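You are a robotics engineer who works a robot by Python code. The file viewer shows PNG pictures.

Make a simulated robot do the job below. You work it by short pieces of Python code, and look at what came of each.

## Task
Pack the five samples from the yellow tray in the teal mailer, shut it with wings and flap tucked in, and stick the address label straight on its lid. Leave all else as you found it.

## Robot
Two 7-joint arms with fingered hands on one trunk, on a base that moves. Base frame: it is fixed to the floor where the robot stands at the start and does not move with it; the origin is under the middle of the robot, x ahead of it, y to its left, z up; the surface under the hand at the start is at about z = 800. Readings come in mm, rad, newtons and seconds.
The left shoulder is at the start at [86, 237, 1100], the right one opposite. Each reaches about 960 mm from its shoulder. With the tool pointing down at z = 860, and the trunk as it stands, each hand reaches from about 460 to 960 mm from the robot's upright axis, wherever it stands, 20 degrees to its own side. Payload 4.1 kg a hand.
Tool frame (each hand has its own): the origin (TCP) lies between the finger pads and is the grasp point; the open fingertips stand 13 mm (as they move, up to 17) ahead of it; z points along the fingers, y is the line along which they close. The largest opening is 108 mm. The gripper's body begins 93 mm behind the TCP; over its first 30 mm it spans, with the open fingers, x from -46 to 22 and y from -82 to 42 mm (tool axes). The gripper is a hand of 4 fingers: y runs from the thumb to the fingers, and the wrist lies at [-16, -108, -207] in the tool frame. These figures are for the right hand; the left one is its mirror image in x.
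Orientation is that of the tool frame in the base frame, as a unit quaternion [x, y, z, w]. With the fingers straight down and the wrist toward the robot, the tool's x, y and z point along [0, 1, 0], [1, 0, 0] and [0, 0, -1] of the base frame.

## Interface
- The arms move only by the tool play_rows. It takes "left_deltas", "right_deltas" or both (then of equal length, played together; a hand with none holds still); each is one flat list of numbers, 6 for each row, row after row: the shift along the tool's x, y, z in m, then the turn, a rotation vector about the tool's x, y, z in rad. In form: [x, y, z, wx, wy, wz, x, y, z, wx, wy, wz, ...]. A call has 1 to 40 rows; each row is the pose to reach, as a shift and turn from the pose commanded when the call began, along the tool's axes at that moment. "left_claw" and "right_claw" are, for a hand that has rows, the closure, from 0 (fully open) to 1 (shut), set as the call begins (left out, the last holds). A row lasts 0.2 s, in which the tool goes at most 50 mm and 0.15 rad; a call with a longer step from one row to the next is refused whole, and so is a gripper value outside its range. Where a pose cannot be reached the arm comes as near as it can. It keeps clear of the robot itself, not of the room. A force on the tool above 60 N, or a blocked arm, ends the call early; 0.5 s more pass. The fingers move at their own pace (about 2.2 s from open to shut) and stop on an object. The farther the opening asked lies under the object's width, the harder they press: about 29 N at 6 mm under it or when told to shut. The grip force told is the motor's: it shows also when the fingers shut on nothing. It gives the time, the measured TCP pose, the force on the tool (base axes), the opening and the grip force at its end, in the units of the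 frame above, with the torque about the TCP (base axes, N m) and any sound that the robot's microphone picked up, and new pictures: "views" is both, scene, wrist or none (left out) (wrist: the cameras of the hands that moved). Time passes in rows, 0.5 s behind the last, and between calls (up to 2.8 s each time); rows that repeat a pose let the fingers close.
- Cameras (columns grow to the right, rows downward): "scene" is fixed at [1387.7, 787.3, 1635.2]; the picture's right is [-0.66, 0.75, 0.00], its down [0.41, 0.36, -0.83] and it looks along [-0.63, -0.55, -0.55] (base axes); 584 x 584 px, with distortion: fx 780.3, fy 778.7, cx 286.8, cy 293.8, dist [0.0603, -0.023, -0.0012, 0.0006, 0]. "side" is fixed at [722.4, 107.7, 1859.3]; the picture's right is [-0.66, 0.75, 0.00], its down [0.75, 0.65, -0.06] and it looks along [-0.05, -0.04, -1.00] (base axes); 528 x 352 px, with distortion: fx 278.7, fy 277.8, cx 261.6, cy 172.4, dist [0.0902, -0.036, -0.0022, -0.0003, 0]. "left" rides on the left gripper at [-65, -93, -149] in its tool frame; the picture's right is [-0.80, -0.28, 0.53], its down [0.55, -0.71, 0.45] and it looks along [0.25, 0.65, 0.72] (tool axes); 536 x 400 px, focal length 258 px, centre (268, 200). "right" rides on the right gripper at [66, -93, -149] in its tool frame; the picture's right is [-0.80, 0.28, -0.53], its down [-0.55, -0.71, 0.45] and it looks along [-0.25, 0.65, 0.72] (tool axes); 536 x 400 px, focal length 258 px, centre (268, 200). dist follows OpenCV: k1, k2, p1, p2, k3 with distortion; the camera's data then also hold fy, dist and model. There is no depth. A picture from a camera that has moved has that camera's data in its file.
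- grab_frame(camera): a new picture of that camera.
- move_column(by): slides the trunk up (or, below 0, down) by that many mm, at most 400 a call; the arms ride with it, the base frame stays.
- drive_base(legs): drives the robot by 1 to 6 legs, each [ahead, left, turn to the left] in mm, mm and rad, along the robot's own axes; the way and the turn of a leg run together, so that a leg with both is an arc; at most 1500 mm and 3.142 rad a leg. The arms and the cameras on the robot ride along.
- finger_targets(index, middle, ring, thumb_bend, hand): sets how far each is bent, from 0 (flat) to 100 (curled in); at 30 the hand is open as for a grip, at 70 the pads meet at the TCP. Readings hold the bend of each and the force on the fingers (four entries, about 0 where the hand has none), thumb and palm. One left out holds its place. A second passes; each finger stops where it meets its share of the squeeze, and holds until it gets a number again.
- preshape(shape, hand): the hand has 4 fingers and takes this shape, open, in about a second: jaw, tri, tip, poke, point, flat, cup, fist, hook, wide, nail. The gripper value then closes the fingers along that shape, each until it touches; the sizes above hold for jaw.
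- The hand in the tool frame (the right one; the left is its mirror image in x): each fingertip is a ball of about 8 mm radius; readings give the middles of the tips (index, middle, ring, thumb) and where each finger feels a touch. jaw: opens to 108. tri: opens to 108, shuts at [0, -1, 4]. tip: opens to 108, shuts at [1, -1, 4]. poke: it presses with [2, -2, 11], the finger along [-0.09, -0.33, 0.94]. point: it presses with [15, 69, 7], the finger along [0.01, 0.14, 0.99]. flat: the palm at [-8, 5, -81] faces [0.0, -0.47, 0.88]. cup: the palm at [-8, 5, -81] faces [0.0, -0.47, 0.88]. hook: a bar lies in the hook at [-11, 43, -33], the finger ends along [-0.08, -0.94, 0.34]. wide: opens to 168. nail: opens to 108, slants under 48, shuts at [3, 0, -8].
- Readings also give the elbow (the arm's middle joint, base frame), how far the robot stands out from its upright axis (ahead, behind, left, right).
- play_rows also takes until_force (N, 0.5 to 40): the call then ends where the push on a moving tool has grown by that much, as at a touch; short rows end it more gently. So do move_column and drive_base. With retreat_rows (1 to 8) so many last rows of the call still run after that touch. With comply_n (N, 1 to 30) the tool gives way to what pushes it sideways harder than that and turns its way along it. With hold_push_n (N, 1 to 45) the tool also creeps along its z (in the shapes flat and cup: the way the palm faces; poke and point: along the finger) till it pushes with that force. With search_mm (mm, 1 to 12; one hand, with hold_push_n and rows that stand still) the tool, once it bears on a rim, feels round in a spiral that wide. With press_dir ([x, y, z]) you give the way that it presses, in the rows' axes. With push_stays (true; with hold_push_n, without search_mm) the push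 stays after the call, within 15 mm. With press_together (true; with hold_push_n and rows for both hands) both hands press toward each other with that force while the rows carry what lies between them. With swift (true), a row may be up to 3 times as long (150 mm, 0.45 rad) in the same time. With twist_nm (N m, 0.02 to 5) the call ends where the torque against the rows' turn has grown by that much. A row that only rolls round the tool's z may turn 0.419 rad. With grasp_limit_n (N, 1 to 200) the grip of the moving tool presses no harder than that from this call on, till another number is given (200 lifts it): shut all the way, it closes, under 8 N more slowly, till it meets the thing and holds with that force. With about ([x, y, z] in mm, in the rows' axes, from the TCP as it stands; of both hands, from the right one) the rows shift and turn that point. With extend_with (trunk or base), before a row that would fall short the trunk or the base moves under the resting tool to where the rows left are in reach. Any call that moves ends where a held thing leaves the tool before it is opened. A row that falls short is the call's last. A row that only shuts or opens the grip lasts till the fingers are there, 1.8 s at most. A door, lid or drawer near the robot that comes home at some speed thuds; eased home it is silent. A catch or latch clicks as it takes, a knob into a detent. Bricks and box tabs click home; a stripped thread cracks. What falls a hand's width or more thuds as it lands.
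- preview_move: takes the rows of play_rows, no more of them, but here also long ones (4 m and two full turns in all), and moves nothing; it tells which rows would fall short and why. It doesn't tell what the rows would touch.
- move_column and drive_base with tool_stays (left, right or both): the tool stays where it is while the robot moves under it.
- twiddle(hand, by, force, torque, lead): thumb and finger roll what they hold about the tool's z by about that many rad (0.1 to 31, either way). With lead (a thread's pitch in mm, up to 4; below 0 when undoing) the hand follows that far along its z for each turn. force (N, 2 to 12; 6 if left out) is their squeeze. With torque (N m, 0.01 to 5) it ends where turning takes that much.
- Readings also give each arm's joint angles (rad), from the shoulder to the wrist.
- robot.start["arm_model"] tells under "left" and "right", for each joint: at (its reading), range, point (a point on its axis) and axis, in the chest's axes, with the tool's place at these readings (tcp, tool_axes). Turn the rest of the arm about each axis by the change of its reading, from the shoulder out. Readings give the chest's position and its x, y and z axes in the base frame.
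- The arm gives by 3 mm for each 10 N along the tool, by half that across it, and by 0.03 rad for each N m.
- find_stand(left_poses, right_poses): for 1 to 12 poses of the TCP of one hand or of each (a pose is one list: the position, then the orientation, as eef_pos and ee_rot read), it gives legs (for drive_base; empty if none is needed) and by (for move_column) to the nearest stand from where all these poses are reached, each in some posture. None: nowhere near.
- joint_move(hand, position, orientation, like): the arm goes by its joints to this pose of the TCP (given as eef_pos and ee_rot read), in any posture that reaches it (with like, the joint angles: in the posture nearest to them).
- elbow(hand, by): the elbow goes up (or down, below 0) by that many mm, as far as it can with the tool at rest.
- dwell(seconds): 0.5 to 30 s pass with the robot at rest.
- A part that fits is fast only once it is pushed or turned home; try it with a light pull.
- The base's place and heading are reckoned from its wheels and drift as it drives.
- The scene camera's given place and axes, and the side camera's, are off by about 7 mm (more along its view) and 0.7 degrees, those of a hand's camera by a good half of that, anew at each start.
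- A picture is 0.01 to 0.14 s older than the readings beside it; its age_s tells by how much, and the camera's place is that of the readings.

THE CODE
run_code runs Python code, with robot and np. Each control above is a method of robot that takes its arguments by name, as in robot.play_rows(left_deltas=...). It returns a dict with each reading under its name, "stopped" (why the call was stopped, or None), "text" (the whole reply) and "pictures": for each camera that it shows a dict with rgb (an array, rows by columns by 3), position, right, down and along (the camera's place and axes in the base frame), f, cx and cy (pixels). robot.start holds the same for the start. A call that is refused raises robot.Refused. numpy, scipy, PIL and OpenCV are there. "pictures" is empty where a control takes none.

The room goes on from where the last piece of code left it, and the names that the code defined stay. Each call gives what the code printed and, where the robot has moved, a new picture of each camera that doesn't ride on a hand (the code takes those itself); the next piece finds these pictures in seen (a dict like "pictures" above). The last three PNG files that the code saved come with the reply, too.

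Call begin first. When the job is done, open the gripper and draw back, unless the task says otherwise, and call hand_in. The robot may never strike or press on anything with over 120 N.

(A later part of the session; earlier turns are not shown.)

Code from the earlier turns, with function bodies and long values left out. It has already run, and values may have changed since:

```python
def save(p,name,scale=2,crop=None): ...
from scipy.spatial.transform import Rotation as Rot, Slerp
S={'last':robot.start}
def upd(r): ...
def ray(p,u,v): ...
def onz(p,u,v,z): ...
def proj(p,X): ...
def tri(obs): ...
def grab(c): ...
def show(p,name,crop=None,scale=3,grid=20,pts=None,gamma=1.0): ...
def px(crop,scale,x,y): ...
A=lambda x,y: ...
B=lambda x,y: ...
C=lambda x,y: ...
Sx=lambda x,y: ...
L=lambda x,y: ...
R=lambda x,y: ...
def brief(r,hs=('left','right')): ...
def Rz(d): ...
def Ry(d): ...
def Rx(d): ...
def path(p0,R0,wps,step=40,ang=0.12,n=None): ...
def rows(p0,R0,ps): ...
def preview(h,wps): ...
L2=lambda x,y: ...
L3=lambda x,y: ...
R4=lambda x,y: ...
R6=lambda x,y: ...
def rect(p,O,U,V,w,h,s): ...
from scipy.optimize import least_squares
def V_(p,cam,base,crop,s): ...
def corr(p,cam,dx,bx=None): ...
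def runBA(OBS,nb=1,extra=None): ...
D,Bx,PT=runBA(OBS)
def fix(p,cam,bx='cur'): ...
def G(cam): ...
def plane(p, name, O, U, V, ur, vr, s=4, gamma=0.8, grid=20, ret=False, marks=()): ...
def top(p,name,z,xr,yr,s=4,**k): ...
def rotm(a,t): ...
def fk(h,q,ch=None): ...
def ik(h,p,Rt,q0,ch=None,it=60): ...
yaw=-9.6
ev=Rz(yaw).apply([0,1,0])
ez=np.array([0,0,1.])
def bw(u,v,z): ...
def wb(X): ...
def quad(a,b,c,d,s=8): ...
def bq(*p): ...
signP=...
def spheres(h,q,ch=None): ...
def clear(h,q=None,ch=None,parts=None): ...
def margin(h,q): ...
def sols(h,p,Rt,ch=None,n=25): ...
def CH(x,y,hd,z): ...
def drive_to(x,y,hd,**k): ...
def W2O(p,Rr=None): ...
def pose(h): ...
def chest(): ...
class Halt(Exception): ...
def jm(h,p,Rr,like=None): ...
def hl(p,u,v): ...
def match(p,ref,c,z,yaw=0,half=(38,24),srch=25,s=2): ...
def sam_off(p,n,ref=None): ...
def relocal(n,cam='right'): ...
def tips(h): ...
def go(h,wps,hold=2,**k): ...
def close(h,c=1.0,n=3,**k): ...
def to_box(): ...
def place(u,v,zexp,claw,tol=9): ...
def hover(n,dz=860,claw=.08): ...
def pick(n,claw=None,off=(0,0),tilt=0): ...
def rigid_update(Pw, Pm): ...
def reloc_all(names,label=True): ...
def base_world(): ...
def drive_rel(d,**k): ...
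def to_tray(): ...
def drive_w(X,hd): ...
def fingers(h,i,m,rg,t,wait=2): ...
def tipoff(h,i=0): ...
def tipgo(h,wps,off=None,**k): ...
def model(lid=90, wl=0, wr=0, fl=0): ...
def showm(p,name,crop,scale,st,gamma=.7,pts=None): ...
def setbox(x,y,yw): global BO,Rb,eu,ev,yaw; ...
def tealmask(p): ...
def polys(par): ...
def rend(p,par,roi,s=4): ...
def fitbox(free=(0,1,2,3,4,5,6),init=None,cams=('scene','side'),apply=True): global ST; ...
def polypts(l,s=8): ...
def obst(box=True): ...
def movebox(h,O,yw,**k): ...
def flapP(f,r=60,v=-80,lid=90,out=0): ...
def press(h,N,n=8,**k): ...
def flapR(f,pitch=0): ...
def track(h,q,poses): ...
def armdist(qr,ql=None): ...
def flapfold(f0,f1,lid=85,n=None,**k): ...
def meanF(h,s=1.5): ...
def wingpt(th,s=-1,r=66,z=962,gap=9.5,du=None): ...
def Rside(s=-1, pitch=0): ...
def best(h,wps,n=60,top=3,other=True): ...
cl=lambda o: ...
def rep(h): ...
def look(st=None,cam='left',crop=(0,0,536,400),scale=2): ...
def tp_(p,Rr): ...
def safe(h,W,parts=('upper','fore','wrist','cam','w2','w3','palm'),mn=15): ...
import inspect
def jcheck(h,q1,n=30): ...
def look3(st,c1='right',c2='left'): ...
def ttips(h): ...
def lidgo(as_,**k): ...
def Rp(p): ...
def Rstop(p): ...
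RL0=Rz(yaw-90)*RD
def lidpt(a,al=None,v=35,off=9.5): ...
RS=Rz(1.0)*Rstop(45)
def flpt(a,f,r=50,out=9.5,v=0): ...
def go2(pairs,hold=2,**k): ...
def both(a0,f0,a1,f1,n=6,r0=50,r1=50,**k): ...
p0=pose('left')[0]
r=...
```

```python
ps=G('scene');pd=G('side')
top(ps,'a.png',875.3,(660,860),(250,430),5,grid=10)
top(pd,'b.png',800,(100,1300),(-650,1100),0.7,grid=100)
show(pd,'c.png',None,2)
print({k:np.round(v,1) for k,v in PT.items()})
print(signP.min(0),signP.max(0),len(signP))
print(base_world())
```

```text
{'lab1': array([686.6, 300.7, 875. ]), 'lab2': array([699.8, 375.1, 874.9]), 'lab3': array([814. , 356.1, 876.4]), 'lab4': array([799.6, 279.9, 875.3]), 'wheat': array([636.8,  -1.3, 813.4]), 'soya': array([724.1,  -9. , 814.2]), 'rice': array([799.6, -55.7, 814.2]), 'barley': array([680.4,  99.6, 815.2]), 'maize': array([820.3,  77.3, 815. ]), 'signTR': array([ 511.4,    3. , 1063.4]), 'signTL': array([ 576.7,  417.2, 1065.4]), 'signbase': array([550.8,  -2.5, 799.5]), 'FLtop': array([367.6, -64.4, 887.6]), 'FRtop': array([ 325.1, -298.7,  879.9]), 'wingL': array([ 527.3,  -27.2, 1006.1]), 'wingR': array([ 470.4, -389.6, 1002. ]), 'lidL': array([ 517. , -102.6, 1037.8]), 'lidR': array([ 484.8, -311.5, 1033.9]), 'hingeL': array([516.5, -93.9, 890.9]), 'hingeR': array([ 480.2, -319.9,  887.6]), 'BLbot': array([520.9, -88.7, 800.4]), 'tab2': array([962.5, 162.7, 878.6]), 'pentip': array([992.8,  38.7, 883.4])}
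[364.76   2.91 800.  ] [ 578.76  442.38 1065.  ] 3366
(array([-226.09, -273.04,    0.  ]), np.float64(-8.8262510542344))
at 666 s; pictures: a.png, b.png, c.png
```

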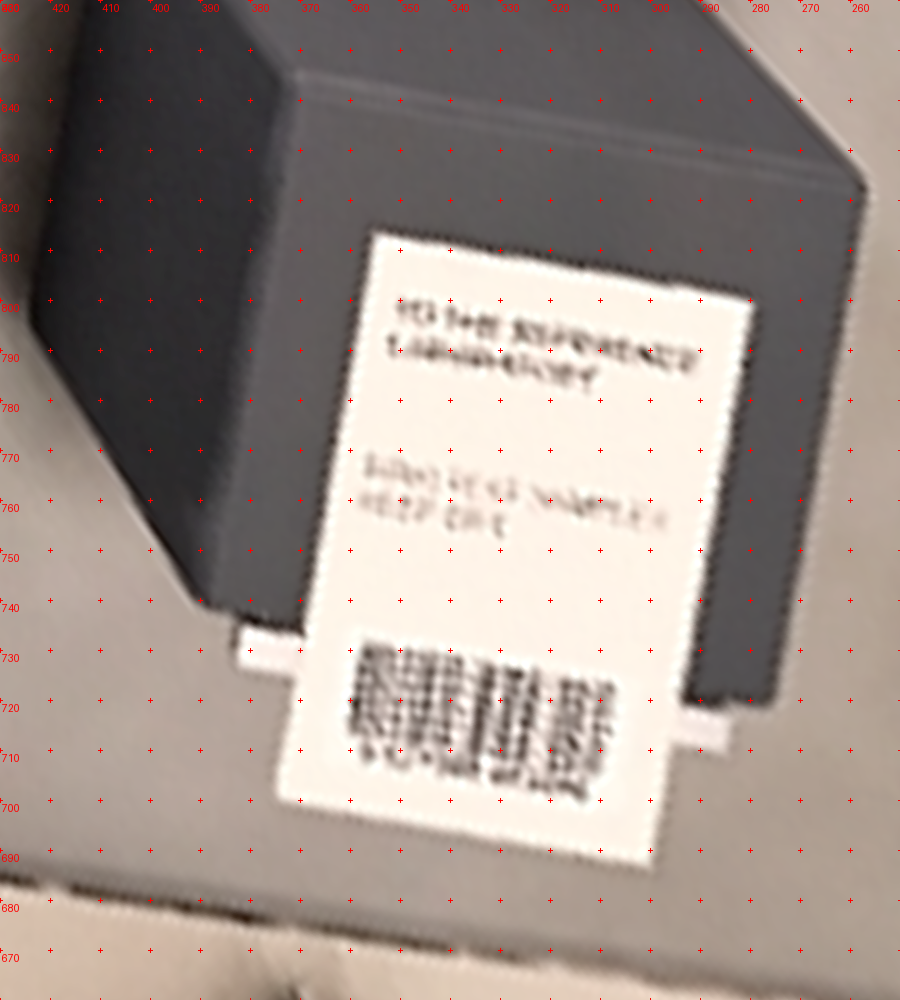

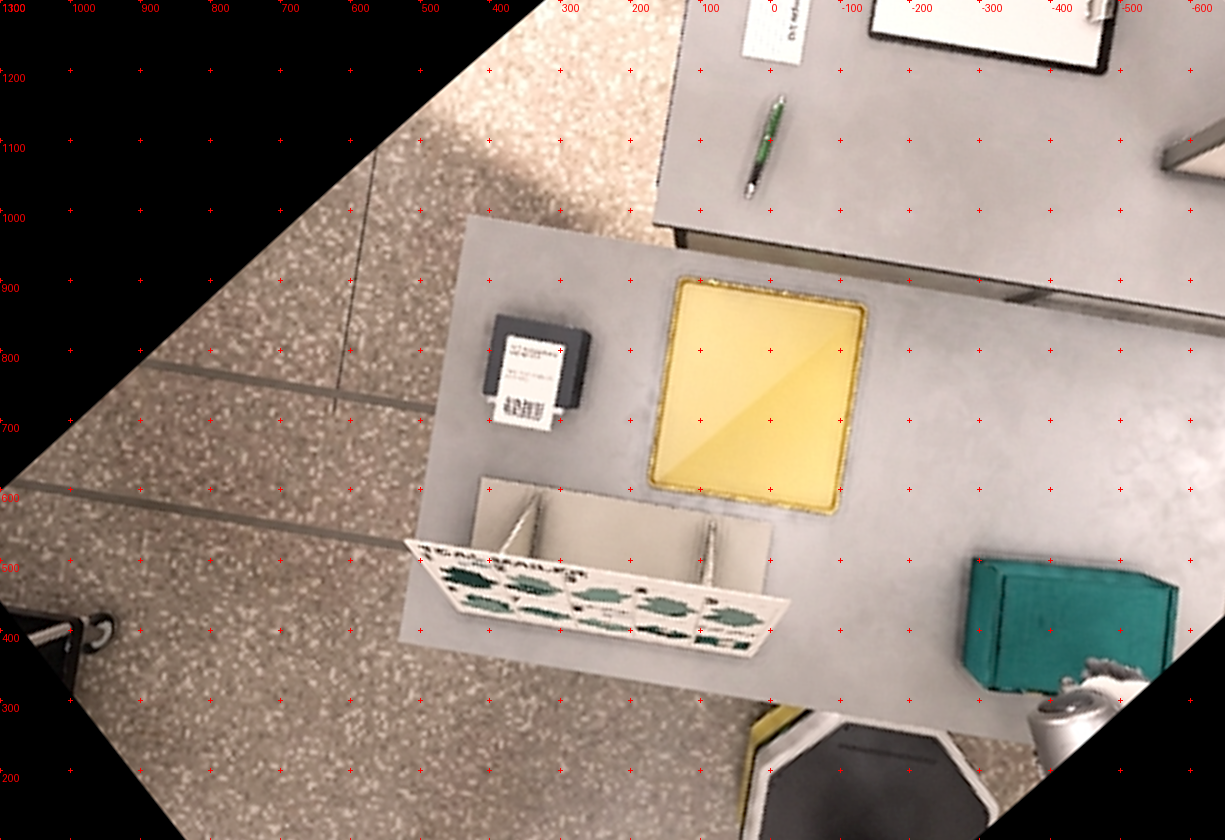

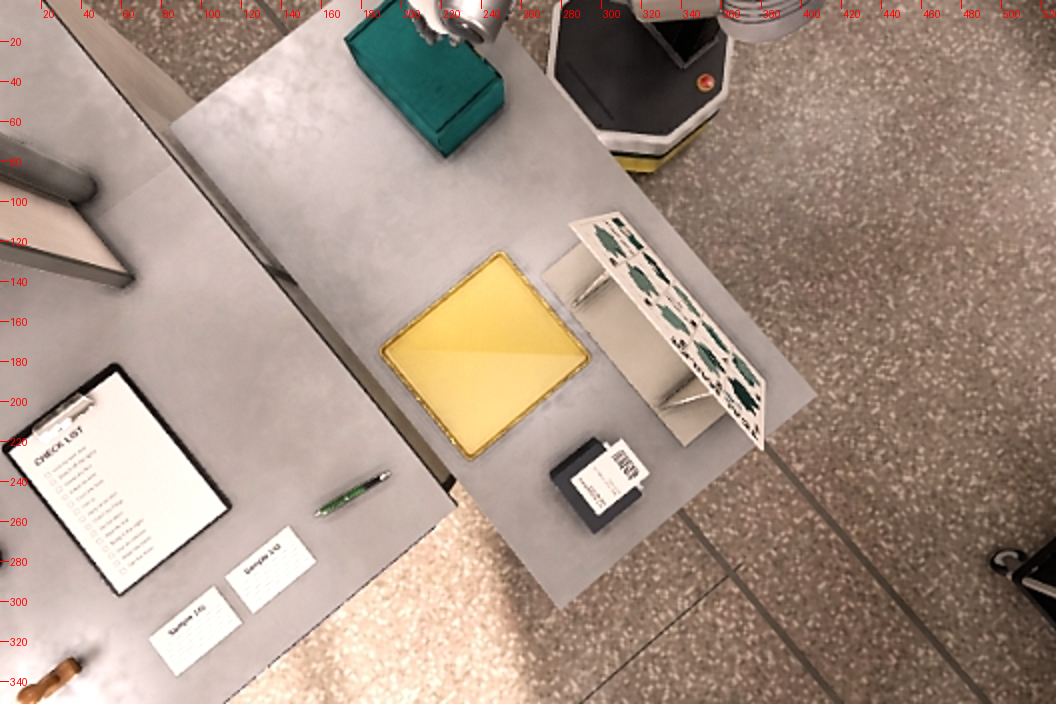

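```python
LO=np.array([693.2,337.9,0]); lyaw=-10.0
def lw(a,b,z): return LO+Rz(lyaw).apply([a,b,z])
def wl(p): return Rz(-lyaw).apply(np.array(p)-LO)
def Rlab(phi,yw=None):
    yw=lyaw if yw is None else yw
    z=np.array([np.sin(np.radians(phi)),-np.cos(np.radians(phi)),0]); y=np.array([0,0,-1.])
    return Rz(yw)*Rot.from_matrix(np.stack([np.cross(y,z),y,z],1))
print(wl(PT['signTL']),wl(PT['signTR']),wl(base_world()[0]))
ch0=chest(); b0,h0=base_world()
def chest_at(b,hd=None,dz=0):
    hd=h0 if hd is None else hd
    Q=Rz(hd-h0).as_matrix()
    return (Q@(ch0[0]-b0)+np.r_[b[:2],dz],Q@ch0[1])
def trackc(h,q,poses,ch):
    o=[]
    for p,Rr in poses:
        q,ok=ik(h,np.array(p,float),Rr,q,ch)
        if not ok: return None
        o.append(q)
    return o
for phi in (30,45):
  for bb in (-150,0,150):
    for aa in (-740,):
        ch=chest_at(lw(aa,bb,0)); R_=Rlab(phi); zt=R_.apply([0,0,1])
        g=lw(12,24,875.3)
        wps=[(g-zt*80+ez*30,R_),(g-zt*40,R_),(g,R_),(lw(-40,40,900),R_),(lw(-40,170,960),R_)]
        ps_=[wps[0]]+path(wps[0][0],R_,wps[1:],step=30);res=[]
        for q in sols('left',*wps[0],ch,30):
            t=trackc('left',q,ps_,ch)
            if t: res.append((round(min(margin('left',x) for x in t),2),min(clear('left',x,ch) for x in t),t[4].round(2),wl(fk('left',t[4],ch)[0][3]).round()))
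        res.sort(key=lambda x:-x[0]); print(phi,aa,bb,len(res)); 
        for x in res[:3]: print('   ',x)
```

```text
[-128.52   57.88 1065.43] [-120.84 -361.36 1063.43] [-799.23 -761.29    0.  ]
30 -740 -150 15
    (0.91, (64, 'w3'), array([ 0.83,  0.74, -1.38,  0.95, -0.4 ,  0.54, -1.75]), array([-392.,  289., 1132.]))
    (0.82, (64, 'w3'), array([ 0.71,  0.66, -1.  ,  0.86, -0.87,  0.69, -1.56]), array([-410.,  274., 1094.]))
    (0.78, (64, 'w3'), array([ 0.62,  0.54, -0.59,  0.81, -1.31,  0.86, -1.46]), array([-425.,  247., 1060.]))
30 -740 0 16
    (0.97, (64, 'w3'), array([ 0.96,  0.57, -1.56,  1.02, -0.33,  0.28, -1.65]), array([-350.,  370., 1134.]))
    (0.92, (64, 'w3'), array([ 0.89,  0.54, -1.39,  0.95, -0.65,  0.36, -1.46]), array([-360.,  367., 1115.]))
    (0.85, (64, 'w3'), array([ 0.77,  0.47, -1.02,  0.89, -1.15,  0.54, -1.26]), array([-382.,  353., 1079.]))
30 -740 150 22
    (0.69, (64, 'w3'), array([ 1.1 ,  0.29, -1.77,  0.96,  0.18,  0.07, -1.92]), array([-316.,  408., 1142.]))
    (0.69, (64, 'w3'), array([ 1.1 ,  0.29, -1.77,  0.97,  0.24,  0.06, -1.98]), array([-316.,  408., 1144.]))
    (0.69, (64, 'w3'), array([ 1.1 ,  0.29, -1.76,  0.94,  0.1 ,  0.09, -1.85]), array([-317.,  408., 1141.]))
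45 -740 -150 22
    (1.07, (30, 'wrist'), array([ 0.73,  0.76, -1.22,  1.11, -0.83,  0.26, -1.27]), array([-417.,  302., 1115.]))
    (1.06, (30, 'wrist'), array([ 0.72,  0.75, -1.17,  1.09, -0.91,  0.29, -1.22]), array([-420.,  301., 1109.]))
    (1.05, (30, 'wrist'), array([ 0.7 ,  0.74, -1.12,  1.08, -0.98,  0.32, -1.18]), array([-423.,  299., 1104.]))
45 -740 0 15
    (0.88, (30, 'wrist'), array([ 0.97,  0.59, -1.63,  1.21, -0.3 , -0.11, -1.49]), array([-349.,  377., 1139.]))
    (0.84, (30, 'wrist'), array([ 0.98,  0.59, -1.64,  1.19, -0.4 , -0.09, -1.38]), array([-347.,  376., 1142.]))
    (0.73, (30, 'wrist'), array([ 0.85,  0.57, -1.41,  1.34,  0.31, -0.26, -2.27]), array([-374.,  380., 1105.]))
45 -740 150 19
    (0.68, (30, 'wrist'), array([ 1.1 ,  0.28, -1.77,  1.02, -0.16, -0.22, -1.42]), array([-318.,  403., 1139.]))
    (0.67, (30, 'wrist'), array([ 0.99,  0.27, -1.57,  1.09,  0.11, -0.3 , -1.9 ]), array([-336.,  409., 1109.]))
    (0.59, (30, 'wrist'), array([ 1.15,  0.27, -1.86,  0.98, -0.37, -0.19, -1.11]), array([-309.,  397., 1155.]))
at 666 s; pictures: none, as the robot has not moved
```

```python
obst()
go('left',[(bw(-100,140,1120),RL0)],step=30)
W=[(bw(-215,-100,1000),RS),(bw(-200,-200,1100),Rstop(35))]
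safe('right',W); go('right',W,step=30)
PHI=33
Rl=Rlab(PHI)
P=bw(-110,170,1150)
seen_=[]
for q in sols('left',P,Rl,None,80):
    if any(np.abs(q-x).max()<.25 for x in seen_): continue
    seen_.append(q)
    if q[4]>-1.6 and q[4]<1 and q[6]<0: print(q.round(2),round(margin('left',q),2)); jcheck('left',q)
```

```text
left p [ 406.7 -256.7 1118.4] err [ 1.5  0.6 -1.6] [-0.1 -0.2 -0.1] F [-1.1, -0.1, 0.3] open 9.3 grip 0.0 ff [0.0, 0.0, 0.0, 0.0, 0.0, 0.1] q [ 1.63  1.06 -1.57  1.83  2.15 -0.77 -0.64] clr (245, 'wrist') stop: None
pred clearance (140, 'palm') margin 0.39 [ 0.5   1.21 -0.41  2.01 -1.55  0.94  1.95]
right p [ 274.  -588.1 1100.5] err [-0.7 -1.4  0.5] [ 0.2 -0.2  0.2] F [-0.7, -0.1, -0.3] open 103.9 grip 0.1 ff [0.1, 0.0, 0.0, 0.1, 0.1, 0.0] q [ 0.47  1.2  -0.38  2.02 -1.55  0.95  1.95] clr (299, 'palm') stop: None
[ 1.23  1.38 -1.52  1.94 -1.05  0.3  -0.65] 0.57
minclear (175, 'tcp') tcp range [-110.  139. 1121.] [  66.  199. 1262.]
[ 1.51  1.39 -1.97  2.07 -0.31  0.06 -1.37] 0.45
minclear (148, 'tcp') tcp range [-110.  139. 1115.] [  40.  224. 1187.]
[ 1.39  1.39 -1.76  1.98 -0.8   0.18 -0.88] 0.54
minclear (166, 'tcp') tcp range [-110.  139. 1120.] [  61.  213. 1233.]
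[ 0.8   1.26 -0.87  1.91 -1.41  0.63 -0.41] 0.61
minclear (175, 'tcp') tcp range [-110.  120. 1122.] [  62.  170. 1322.]
[ 1.53  1.39 -2.01  2.13  0.02 -0.   -1.7 ] 0.38
minclear (140, 'tcp') tcp range [-110.  139. 1110.] [  21.  224. 1164.]
at 671 s; pictures: scene, side
```

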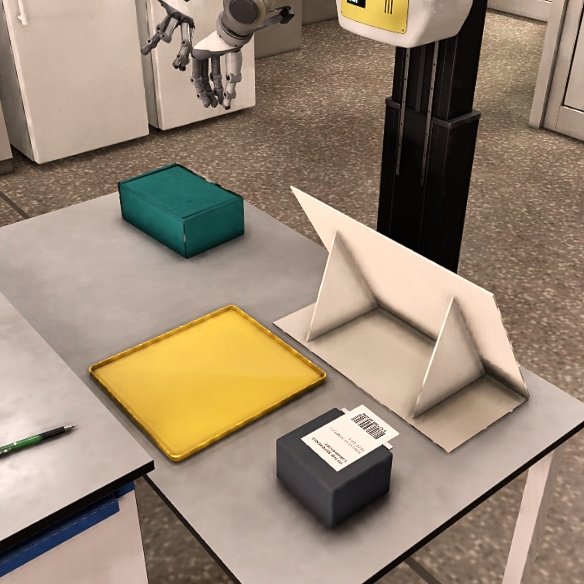

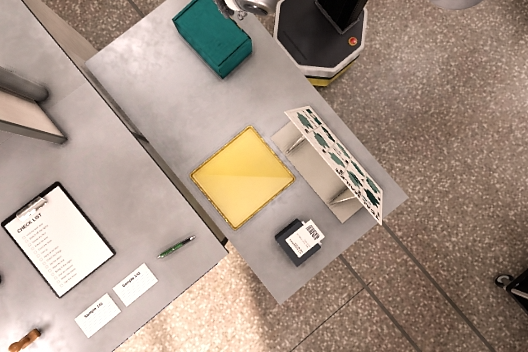

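```python
jm('left',P,Rl,like=[1.1,1.35,-1.3,1.92,-1.2,0.4,-0.55])
upd(robot.preshape(shape='tip',hand='left'))
close('left',cl(30),n=8)
print(S['last']['left_fingertips'])
Rplace=Rot.from_rotvec(ev*np.radians(22))*Rlab(PHI,yaw)
print((Rplace.apply([0,0,1])@ez).round(2))
W=[(bw(-122,-12,1000),Rlab(PHI,yaw)),(bw(-115,-12,926),Rplace),(bw(-170,20,935),Rplace)]
preview('left',W)
try: safe('left',W)
except Halt as e: print(e)
print(wl(pose('left')[0]),wl(pose('right')[0]),wl(S['last']['left_elbow']))
```

```text
left jm [ 398.3 -226.7 1151.2] q [ 1.07  1.36 -1.29  1.94 -1.24  0.4  -0.49] elbow [122.7, 248.7, 1328.9] clr (200, 'cam') None
left claw 0.7222222222222222 p [ 398.5 -226.4 1150.7] open 30.0 grip 0.0 ff [0.0, 0.1, 0.1, 0.0, 0.0, 0.0] F [-0.2, 0.0, 0.4] stop None
[[1.1, 21.8, 4.6], [9.5, -3.7, -50.4], [27.1, -7.9, -59.3], [1.4, -22.7, 2.9]]
-0.2
every row is in reach
left fingertips at the last pose, as now bent (base frame): [[323.0, -358.0, 913.0], [300.0, -315.0, 951.0], [284.0, -317.0, 962.0], [339.0, -358.0, 955.0]]
pred clearance (49, 'palm') margin 0.48 [ 1.11  0.84 -1.58  1.74 -1.81  0.36  0.36]
[-192.28 -606.88 1150.7 ] [-251.6  -984.41 1099.5 ] [-546.34 -186.91 1328.9 ]
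at 680 s; pictures: scene, side
```

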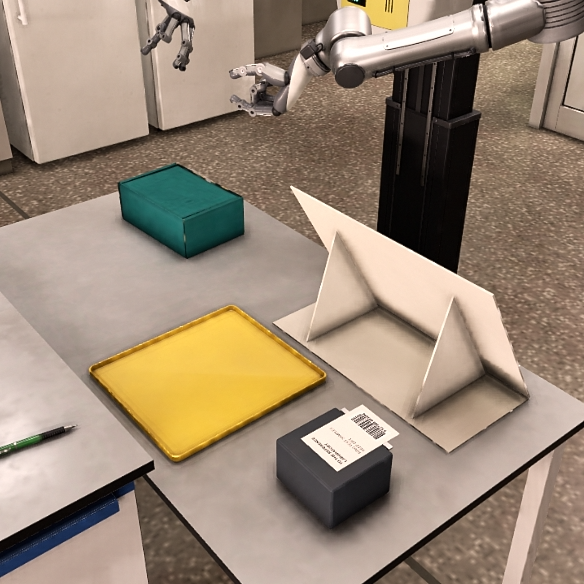

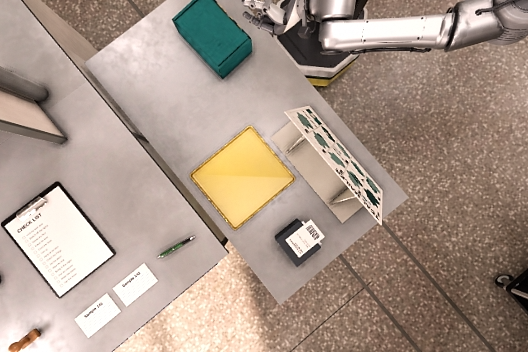

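```python
go('left',[(pose('left')[0]+ez*45,None)],step=25)
b,hh=base_world()
drive_w(lw(-790,-150,0),hh)
drive_w(lw(-740,-150,0),hh)
print(wl(base_world()[0]),wl(pose('left')[0]),wl(pose('right')[0]),clear('left'),clear('right'))
show(G('left'),'a.png',None,2)
```

```text
left p [ 397.3 -228.3 1195.1] err [-1.2 -2.  -0.6] [0.1 0.1 0.1] F [1.0, -0.6, 0.8] open 30.0 grip 0.1 ff [0.1, 0.1, 0.1, 0.1, 0.0, 0.1] q [ 1.14  1.4  -1.25  1.96 -1.21  0.47 -0.45] clr (234, 'palm') stop: None
drive [-664.53  675.5     0.  ] -8.539772156668988 None [ -48.87  789.97 1194.4 ] [-134.37  418.27 1100.3 ]
drive [-614.93  671.63    0.  ] -8.539772156668988 None [   0.08  785.25 1194.7 ] [ -87.58  414.54 1099.5 ]
[-737.63 -149.24    0.  ] [-134.21   15.17 1194.7 ] [-190.71 -361.55 1099.5 ] (140, 'palm') (137, 'palm')
at 686 s; pictures: scene, side, a.png
```

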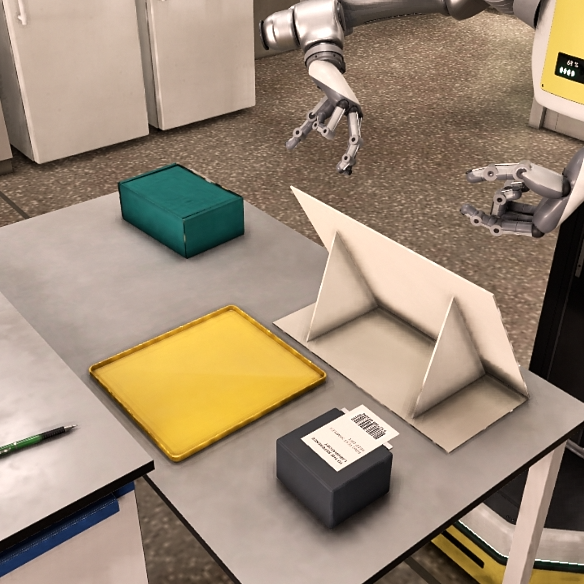

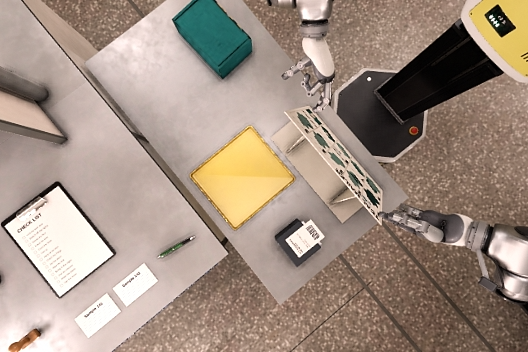

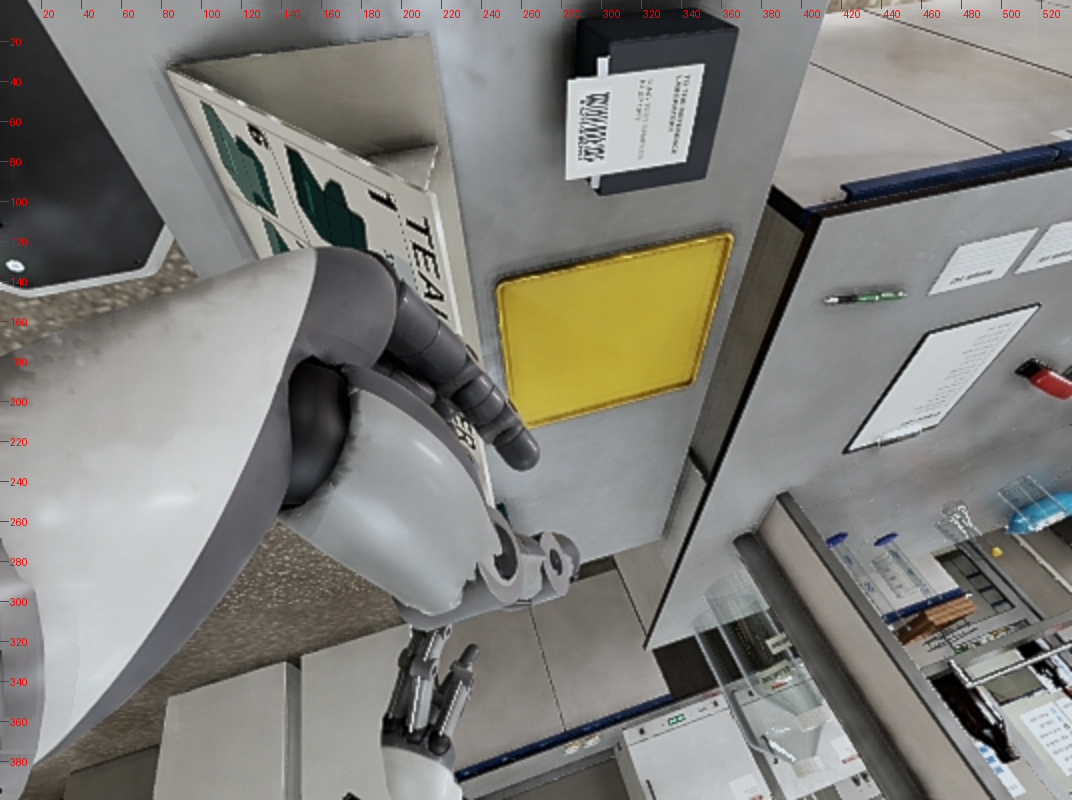

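```python
labP=np.array([PT[k] for k in('lab1','lab2','lab3','lab4')])
views=[G('left')]
W=[(lw(-60,170,1160),Rl),(lw(-10,140,1000),Rl)]
safe('left',W); go('left',W,step=30,hold=3)
views.append(G('left'))
show(views[-1],'a.png',None,2,pts=labP)
W=[(lw(-25,90,900),Rl)]
safe('left',W); go('left',W,step=20,hold=3)
views.append(G('left'))
show(views[-1],'b.png',None,2,pts=labP)
show(views[0],'c.png',(260,0,400,120),7,pts=labP)
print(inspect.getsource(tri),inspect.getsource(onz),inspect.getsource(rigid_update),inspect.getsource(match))
```

```text
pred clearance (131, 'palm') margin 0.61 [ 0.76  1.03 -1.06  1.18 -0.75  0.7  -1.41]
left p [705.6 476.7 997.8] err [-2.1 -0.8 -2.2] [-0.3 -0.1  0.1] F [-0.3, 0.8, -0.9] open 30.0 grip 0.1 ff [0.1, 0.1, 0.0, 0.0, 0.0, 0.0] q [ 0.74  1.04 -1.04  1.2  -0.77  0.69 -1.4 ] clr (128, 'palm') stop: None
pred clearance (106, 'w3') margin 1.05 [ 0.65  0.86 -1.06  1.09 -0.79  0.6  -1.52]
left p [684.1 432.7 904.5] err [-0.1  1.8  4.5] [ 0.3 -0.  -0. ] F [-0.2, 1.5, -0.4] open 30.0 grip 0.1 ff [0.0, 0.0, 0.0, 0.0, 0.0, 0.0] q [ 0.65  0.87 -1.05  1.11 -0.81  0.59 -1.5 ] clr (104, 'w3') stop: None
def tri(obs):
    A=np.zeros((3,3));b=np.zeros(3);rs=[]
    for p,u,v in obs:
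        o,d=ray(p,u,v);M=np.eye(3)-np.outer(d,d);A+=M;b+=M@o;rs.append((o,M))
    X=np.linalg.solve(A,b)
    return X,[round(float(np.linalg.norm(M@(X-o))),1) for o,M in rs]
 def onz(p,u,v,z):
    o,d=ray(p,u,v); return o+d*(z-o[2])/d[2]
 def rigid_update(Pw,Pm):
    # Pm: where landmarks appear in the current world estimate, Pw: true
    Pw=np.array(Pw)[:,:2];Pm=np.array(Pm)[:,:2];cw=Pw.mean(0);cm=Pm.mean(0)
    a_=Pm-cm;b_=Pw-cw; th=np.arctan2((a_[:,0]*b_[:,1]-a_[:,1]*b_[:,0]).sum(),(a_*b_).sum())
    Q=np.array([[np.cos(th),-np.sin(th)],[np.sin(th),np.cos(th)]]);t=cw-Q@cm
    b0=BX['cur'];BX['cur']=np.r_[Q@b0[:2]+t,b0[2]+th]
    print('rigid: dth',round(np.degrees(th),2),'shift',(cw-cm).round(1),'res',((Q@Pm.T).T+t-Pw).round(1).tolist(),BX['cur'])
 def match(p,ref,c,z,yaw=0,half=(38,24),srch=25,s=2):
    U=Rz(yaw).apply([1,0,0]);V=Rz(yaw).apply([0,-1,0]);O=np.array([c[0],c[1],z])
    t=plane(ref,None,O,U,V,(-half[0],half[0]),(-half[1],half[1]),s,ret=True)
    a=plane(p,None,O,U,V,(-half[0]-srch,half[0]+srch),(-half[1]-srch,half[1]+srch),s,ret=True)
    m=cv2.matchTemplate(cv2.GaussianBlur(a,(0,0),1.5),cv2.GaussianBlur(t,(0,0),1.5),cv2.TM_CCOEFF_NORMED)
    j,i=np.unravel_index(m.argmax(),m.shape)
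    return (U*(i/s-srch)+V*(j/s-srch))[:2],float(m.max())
at 692 s; pictures: scene, side, a.png, b.png, c.png
```

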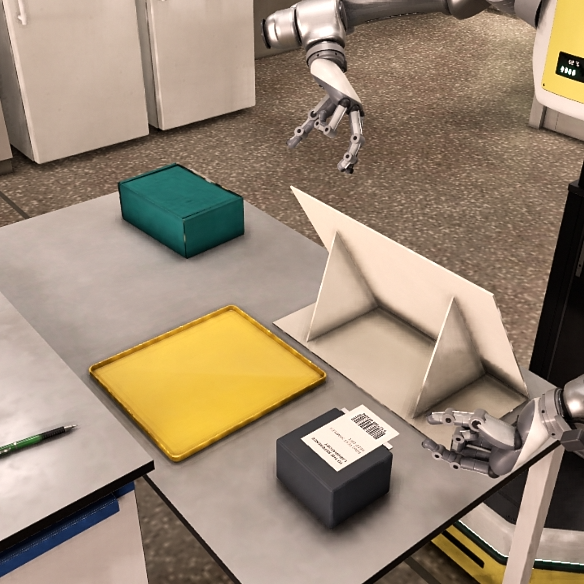

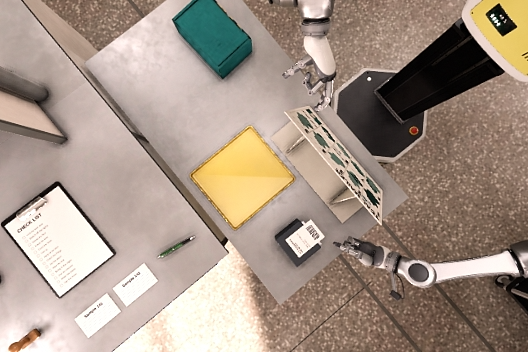

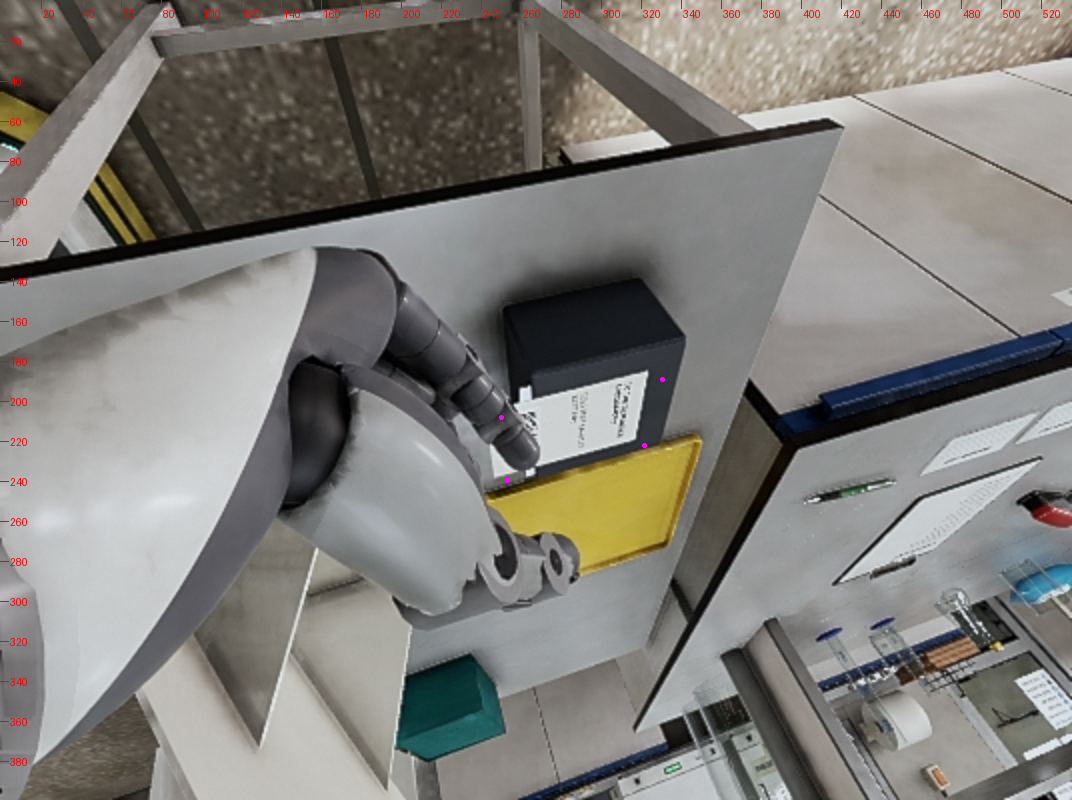

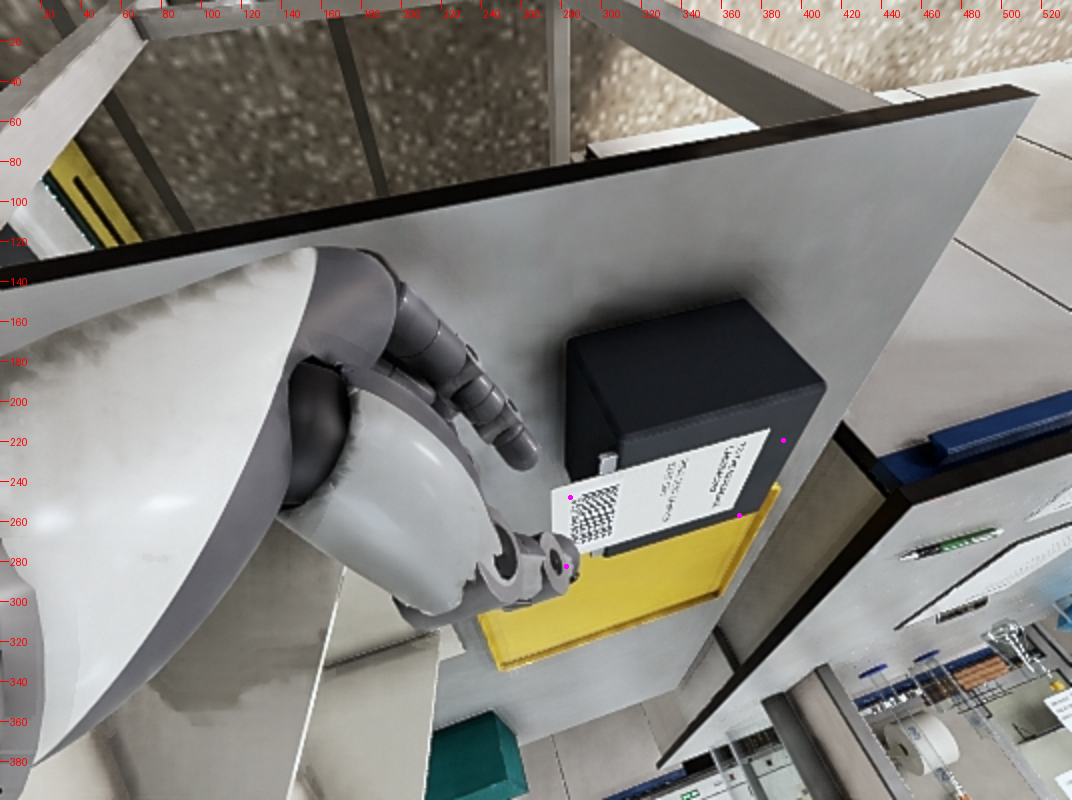

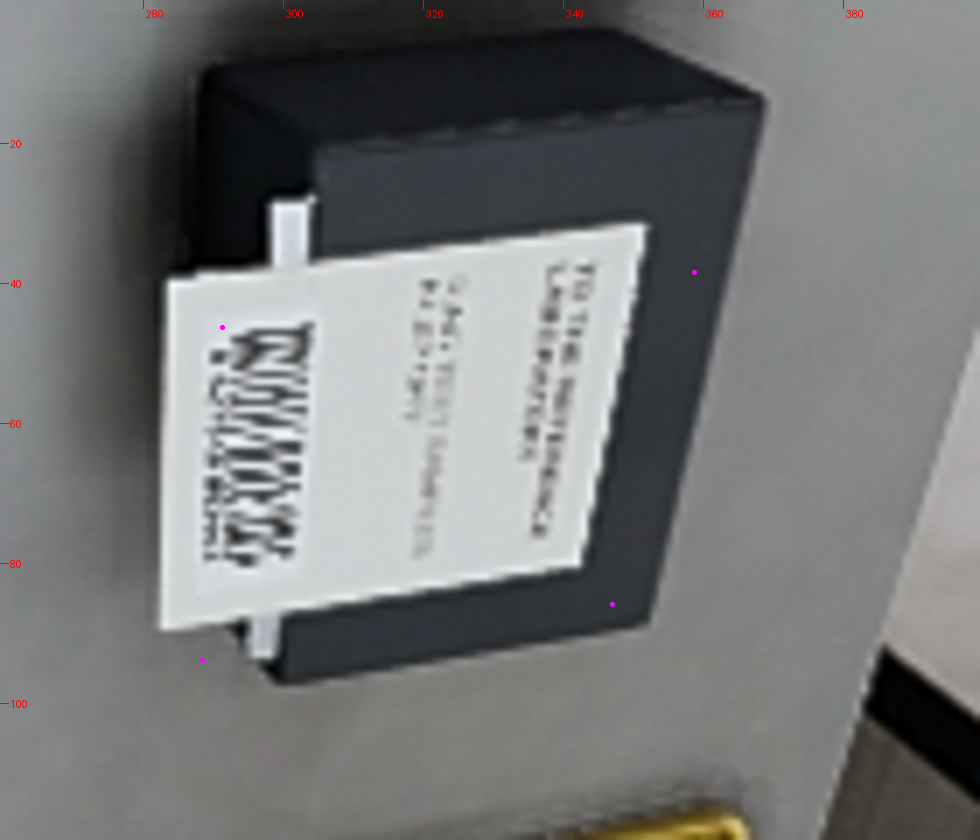

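```python
from scipy.ndimage import map_coordinates
LS=np.array([115.5,76.5])
def labcorn(c,Rm,size=None):
    L_,W_=LS if size is None else size
    return np.array([c+Rm.apply([x*L_/2,y*W_/2,0]) for x,y in((-1,-1),(-1,1),(1,1),(1,-1))])
def edgepts(p,C,srch=4,n=24,thr=35):
    g=np.asarray(p['rgb']).astype(float).min(2); o=[]; cc=proj(p,C.mean(0))[0]
    for i in range(4):
        A,B=C[i],C[(i+1)%4]; q=proj(p,np.array([A+(B-A)*s for s in np.linspace(.06,.94,n)]))
        d=q[-1]-q[0]; d/=np.linalg.norm(d); nn=np.array([-d[1],d[0]]); nn*=np.sign(nn@(q.mean(0)-cc))
        ts=np.arange(-srch,srch+.01,.25)
        for x in q:
            if not(3<x[0]<g.shape[1]-3 and 3<x[1]<g.shape[0]-3): continue
            f=lambda t: map_coordinates(g,[x[1]+nn[1]*t,x[0]+nn[0]*t],order=1)
            gr=f(ts-.75)-f(ts+.75); k=gr.argmax()
            if gr[k]<thr or k in(0,len(ts)-1) or f(np.array([ts[k]-1.5]))[0]<130: continue
            w=np.clip(gr-gr[k]*.6,0,None)*(abs(ts-ts[k])<1.6); o.append((i,x+nn*(w@ts/w.sum())))
    return o
def fitlab(vs,c,Rm,free=(0,1,2,5),size=None,srchs=(5,3,2)):
    size=LS.copy() if size is None else np.array(size,float); free=list(free)
    for sr in srchs:
        E=[edgepts(p,labcorn(c,Rm,size),sr) for p in vs]
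        def mk(v):
            x=np.zeros(8);x[free]=v
            return c+x[:3],Rot.from_rotvec(np.radians(x[3:6]))*Rm,size+x[6:]
        def res(v):
            C=labcorn(*mk(v));o=[]
            for p,e in zip(vs,E):
                q=proj(p,C)
                for i,x in e:
                    d=q[(i+1)%4]-q[i];d/=np.linalg.norm(d);o.append((x-q[i])@[-d[1],d[0]])
            return np.array(o)
        s=least_squares(res,np.zeros(len(free)),loss='cauchy',f_scale=.4,diff_step=None); c,Rm,size=mk(s.x)
    print('label c',c.round(1),'ypr',Rm.as_euler('ZYX',degrees=True).round(1),'size',size.round(1),'n',[[sum(1 for i,_ in e if i==k) for k in range(4)] for e in E],'med',np.median(abs(res(s.x))).round(2))
    return c,Rm,size
c0=labP.mean(0)
cS,RS_,szS=fitlab([G('scene'),G('side')],c0,Rz(-10),free=(0,1,2,5,6,7))
m=np.mean([onz(views[0],*uv,875.3) for uv in((282.5,89),(283.5,39),(351.5,31.5),(342,80))],0); print(m-c0)
for v in views: fitlab([v],m,Rz(-10),free=(0,1,5))
cW,RW,szW=fitlab(views,m,Rz(-10),free=(0,1,2,5,6,7))
cW2,RW2,_=fitlab(views[1:],m,Rz(-10),free=(0,1,2,5))
```

```text
label c [750.8 328.  876.1] ypr [-10.2   0.    0. ] size [114.9  76.4] n [[24, 23, 24, 23], [24, 23, 24, 23]] med 0.06
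[-11.18  13.32  -0.09]
label c [739.1 340.7 875.3] ypr [-9.  0.  0.] size [115.5  76.5] n [[24, 23, 24, 23]] med 0.15
label c [741.4 340.1 875.3] ypr [-8.6  0.   0. ] size [115.5  76.5] n [[13, 19, 24, 21]] med 0.24
label c [742.7 341.9 875.3] ypr [-9.6  0.   0. ] size [115.5  76.5] n [[14, 23, 24, 21]] med 0.32
label c [740.6 340.1 874.7] ypr [-9.1  0.   0. ] size [118.1  77.6] n [[24, 22, 24, 23], [12, 19, 24, 20], [4, 24, 24, 20]] med 0.25
label c [742.1 340.7 875.1] ypr [-9.6  0.   0. ] size [115.5  76.5] n [[12, 19, 24, 21], [13, 24, 24, 21]] med 0.3
at 692 s; pictures: none, as the robot has not moved
```

```python
rigid_update(labcorn(cS,RS_),labcorn(np.array([742.4,341.4,875.2]),Rz(-9.4)))
lyaw=-10.2; LO=np.r_[(cS-Rz(lyaw).apply([57.5,0,0]))[:2],0]; print(LO)
Rl=Rlab(PHI); zt=Rl.apply([0,0,1])
g=lw(12,12,874.5)-zt*4
W=[(g-zt*70,Rl),(g-zt*40,Rl)]
safe('left',W); go('left',W,step=10,hold=3)
print(wl(pose('left')[0]),[wl(x).round(1) for x in tips('left')])
v=G('left'); fitlab([v],np.r_[cS[:2],875.2],Rz(-10.2),free=(0,1,2,5))
show(v,'a.png',(140,120,440,345),3.5,pts=labcorn(np.r_[cS[:2],875.2],Rz(-10.2)))
show(G('scene'),'b.png',(290,370,510,510),4.5,pts=tips('left'))
```

```text
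rigid: dth -0.78 shift [  8.4 -13.4] res [[0.0, 0.0], [0.0, 0.0], [0.0, -0.0], [0.0, 0.0]] [ 9.99 -7.72 -0.05]
[694.22 338.14   0.  ]
pred clearance (82, 'wrist') margin 1.01 [ 0.65  0.78 -1.06  1.04 -0.81  0.56 -1.53]
left p [691.6 387.3 873.2] err [ 0.5 -1.1 -1.3] [ 0.3  0.1 -0.2] F [-0.4, 0.2, -0.7] open 30.0 grip 0.1 ff [0.0, 0.0, 0.1, 0.0, 0.0, 0.1] q [ 0.65  0.78 -1.06  1.06 -0.83  0.55 -1.51] clr (79, 'wrist') stop: None
[-11.33  47.9  873.2 ] [array([ -9.8,  43.6, 851.4]), array([-46.6,  85.1, 877.2]), array([-66.2,  83. , 881.4]), array([-10.9,  44.6, 895.9])]
label c [750.  329.9 876.7] ypr [-9.7  0.   0. ] size [115.5  76.5] n [[10, 24, 24, 24]] med 0.14
at 694 s; pictures: scene, side, a.png, b.png
```

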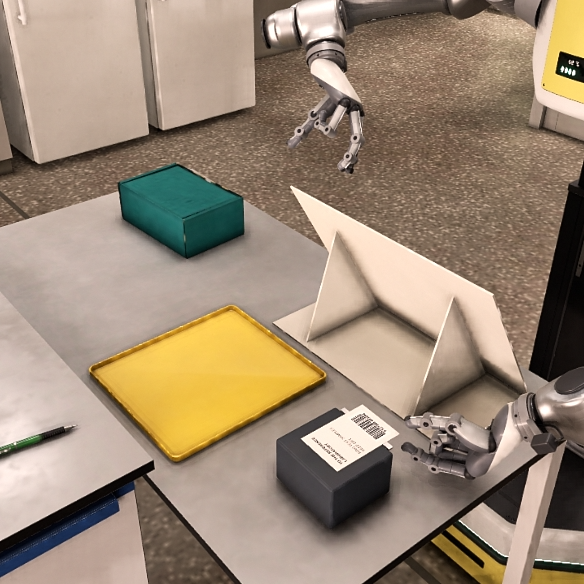

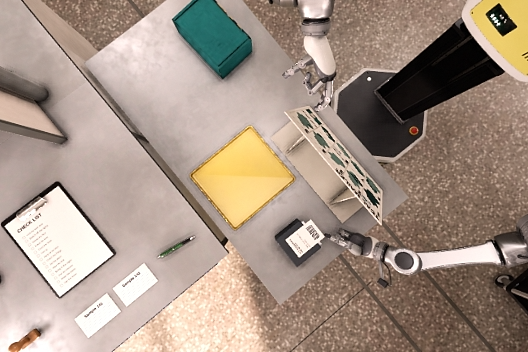

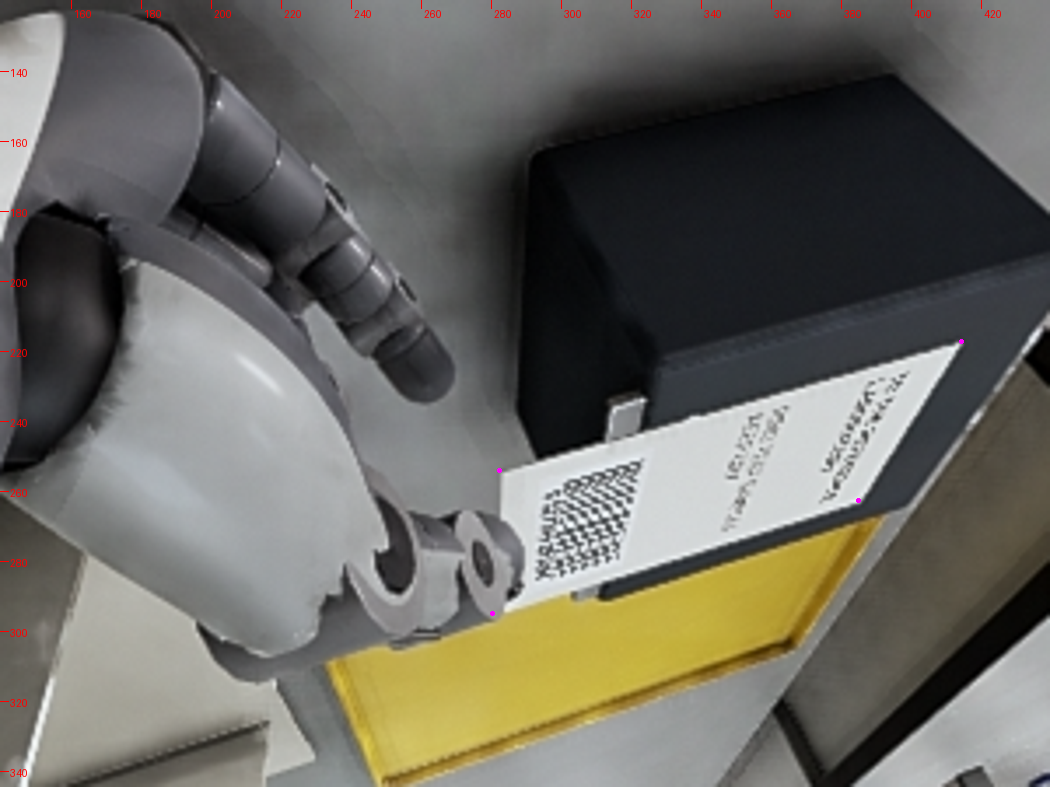

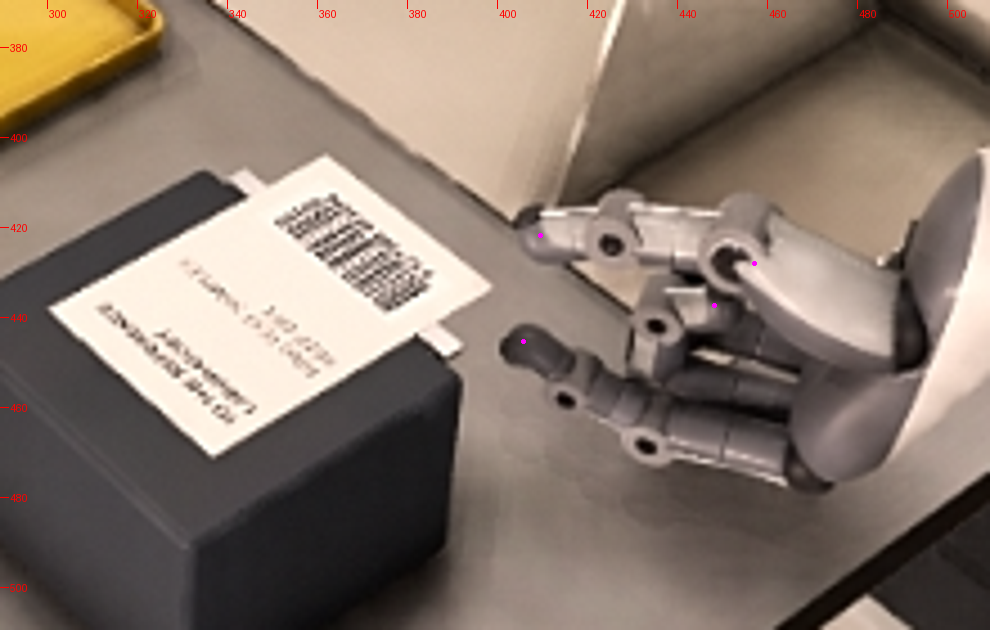

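```python
g=lw(13,14,875.0)-zt*4
go('left',[(g,Rl)],step=4,hold=3,until_force=3)
print(wl(pose('left')[0]),[wl(x).round(1) for x in tips('left')])
v=G('left'); fitlab([v],np.r_[cS[:2],875.2],Rz(-10.2),free=(0,1,2,5))
show(v,'a.png',(140,120,440,345),3.5,pts=labcorn(np.r_[cS[:2],875.2],Rz(-10.2)))
show(G('scene'),'b.png',(290,370,510,510),4.5,pts=tips('left'))
show(G('side'),'c.png',(260,190,380,280),8,pts=tips('left'))
```

```text
left p [709.6 352.5 874. ] err [ 1.7 -0.8 -1. ] [-0.3  0.1  0.3] F [0.2, 0.1, -0.2] open 30.0 grip 0.1 ff [0.0, 0.1, 0.0, 0.1, 0.0, 0.0] q [ 0.7   0.71 -1.08  0.98 -0.83  0.55 -1.49] clr (67, 'wrist') stop: None
[ 12.62  16.85 874.  ] [array([ 14.2,  12.3, 852.2]), array([-23. ,  53.8, 877.6]), array([-42.6,  51.6, 881.8]), array([ 13.1,  13.8, 896.7])]
label c [750.3 331.  875.9] ypr [-9.9  0.   0. ] size [115.5  76.5] n [[2, 24, 24, 19]] med 0.1
at 697 s; pictures: scene, side, a.png, b.png, c.png
```

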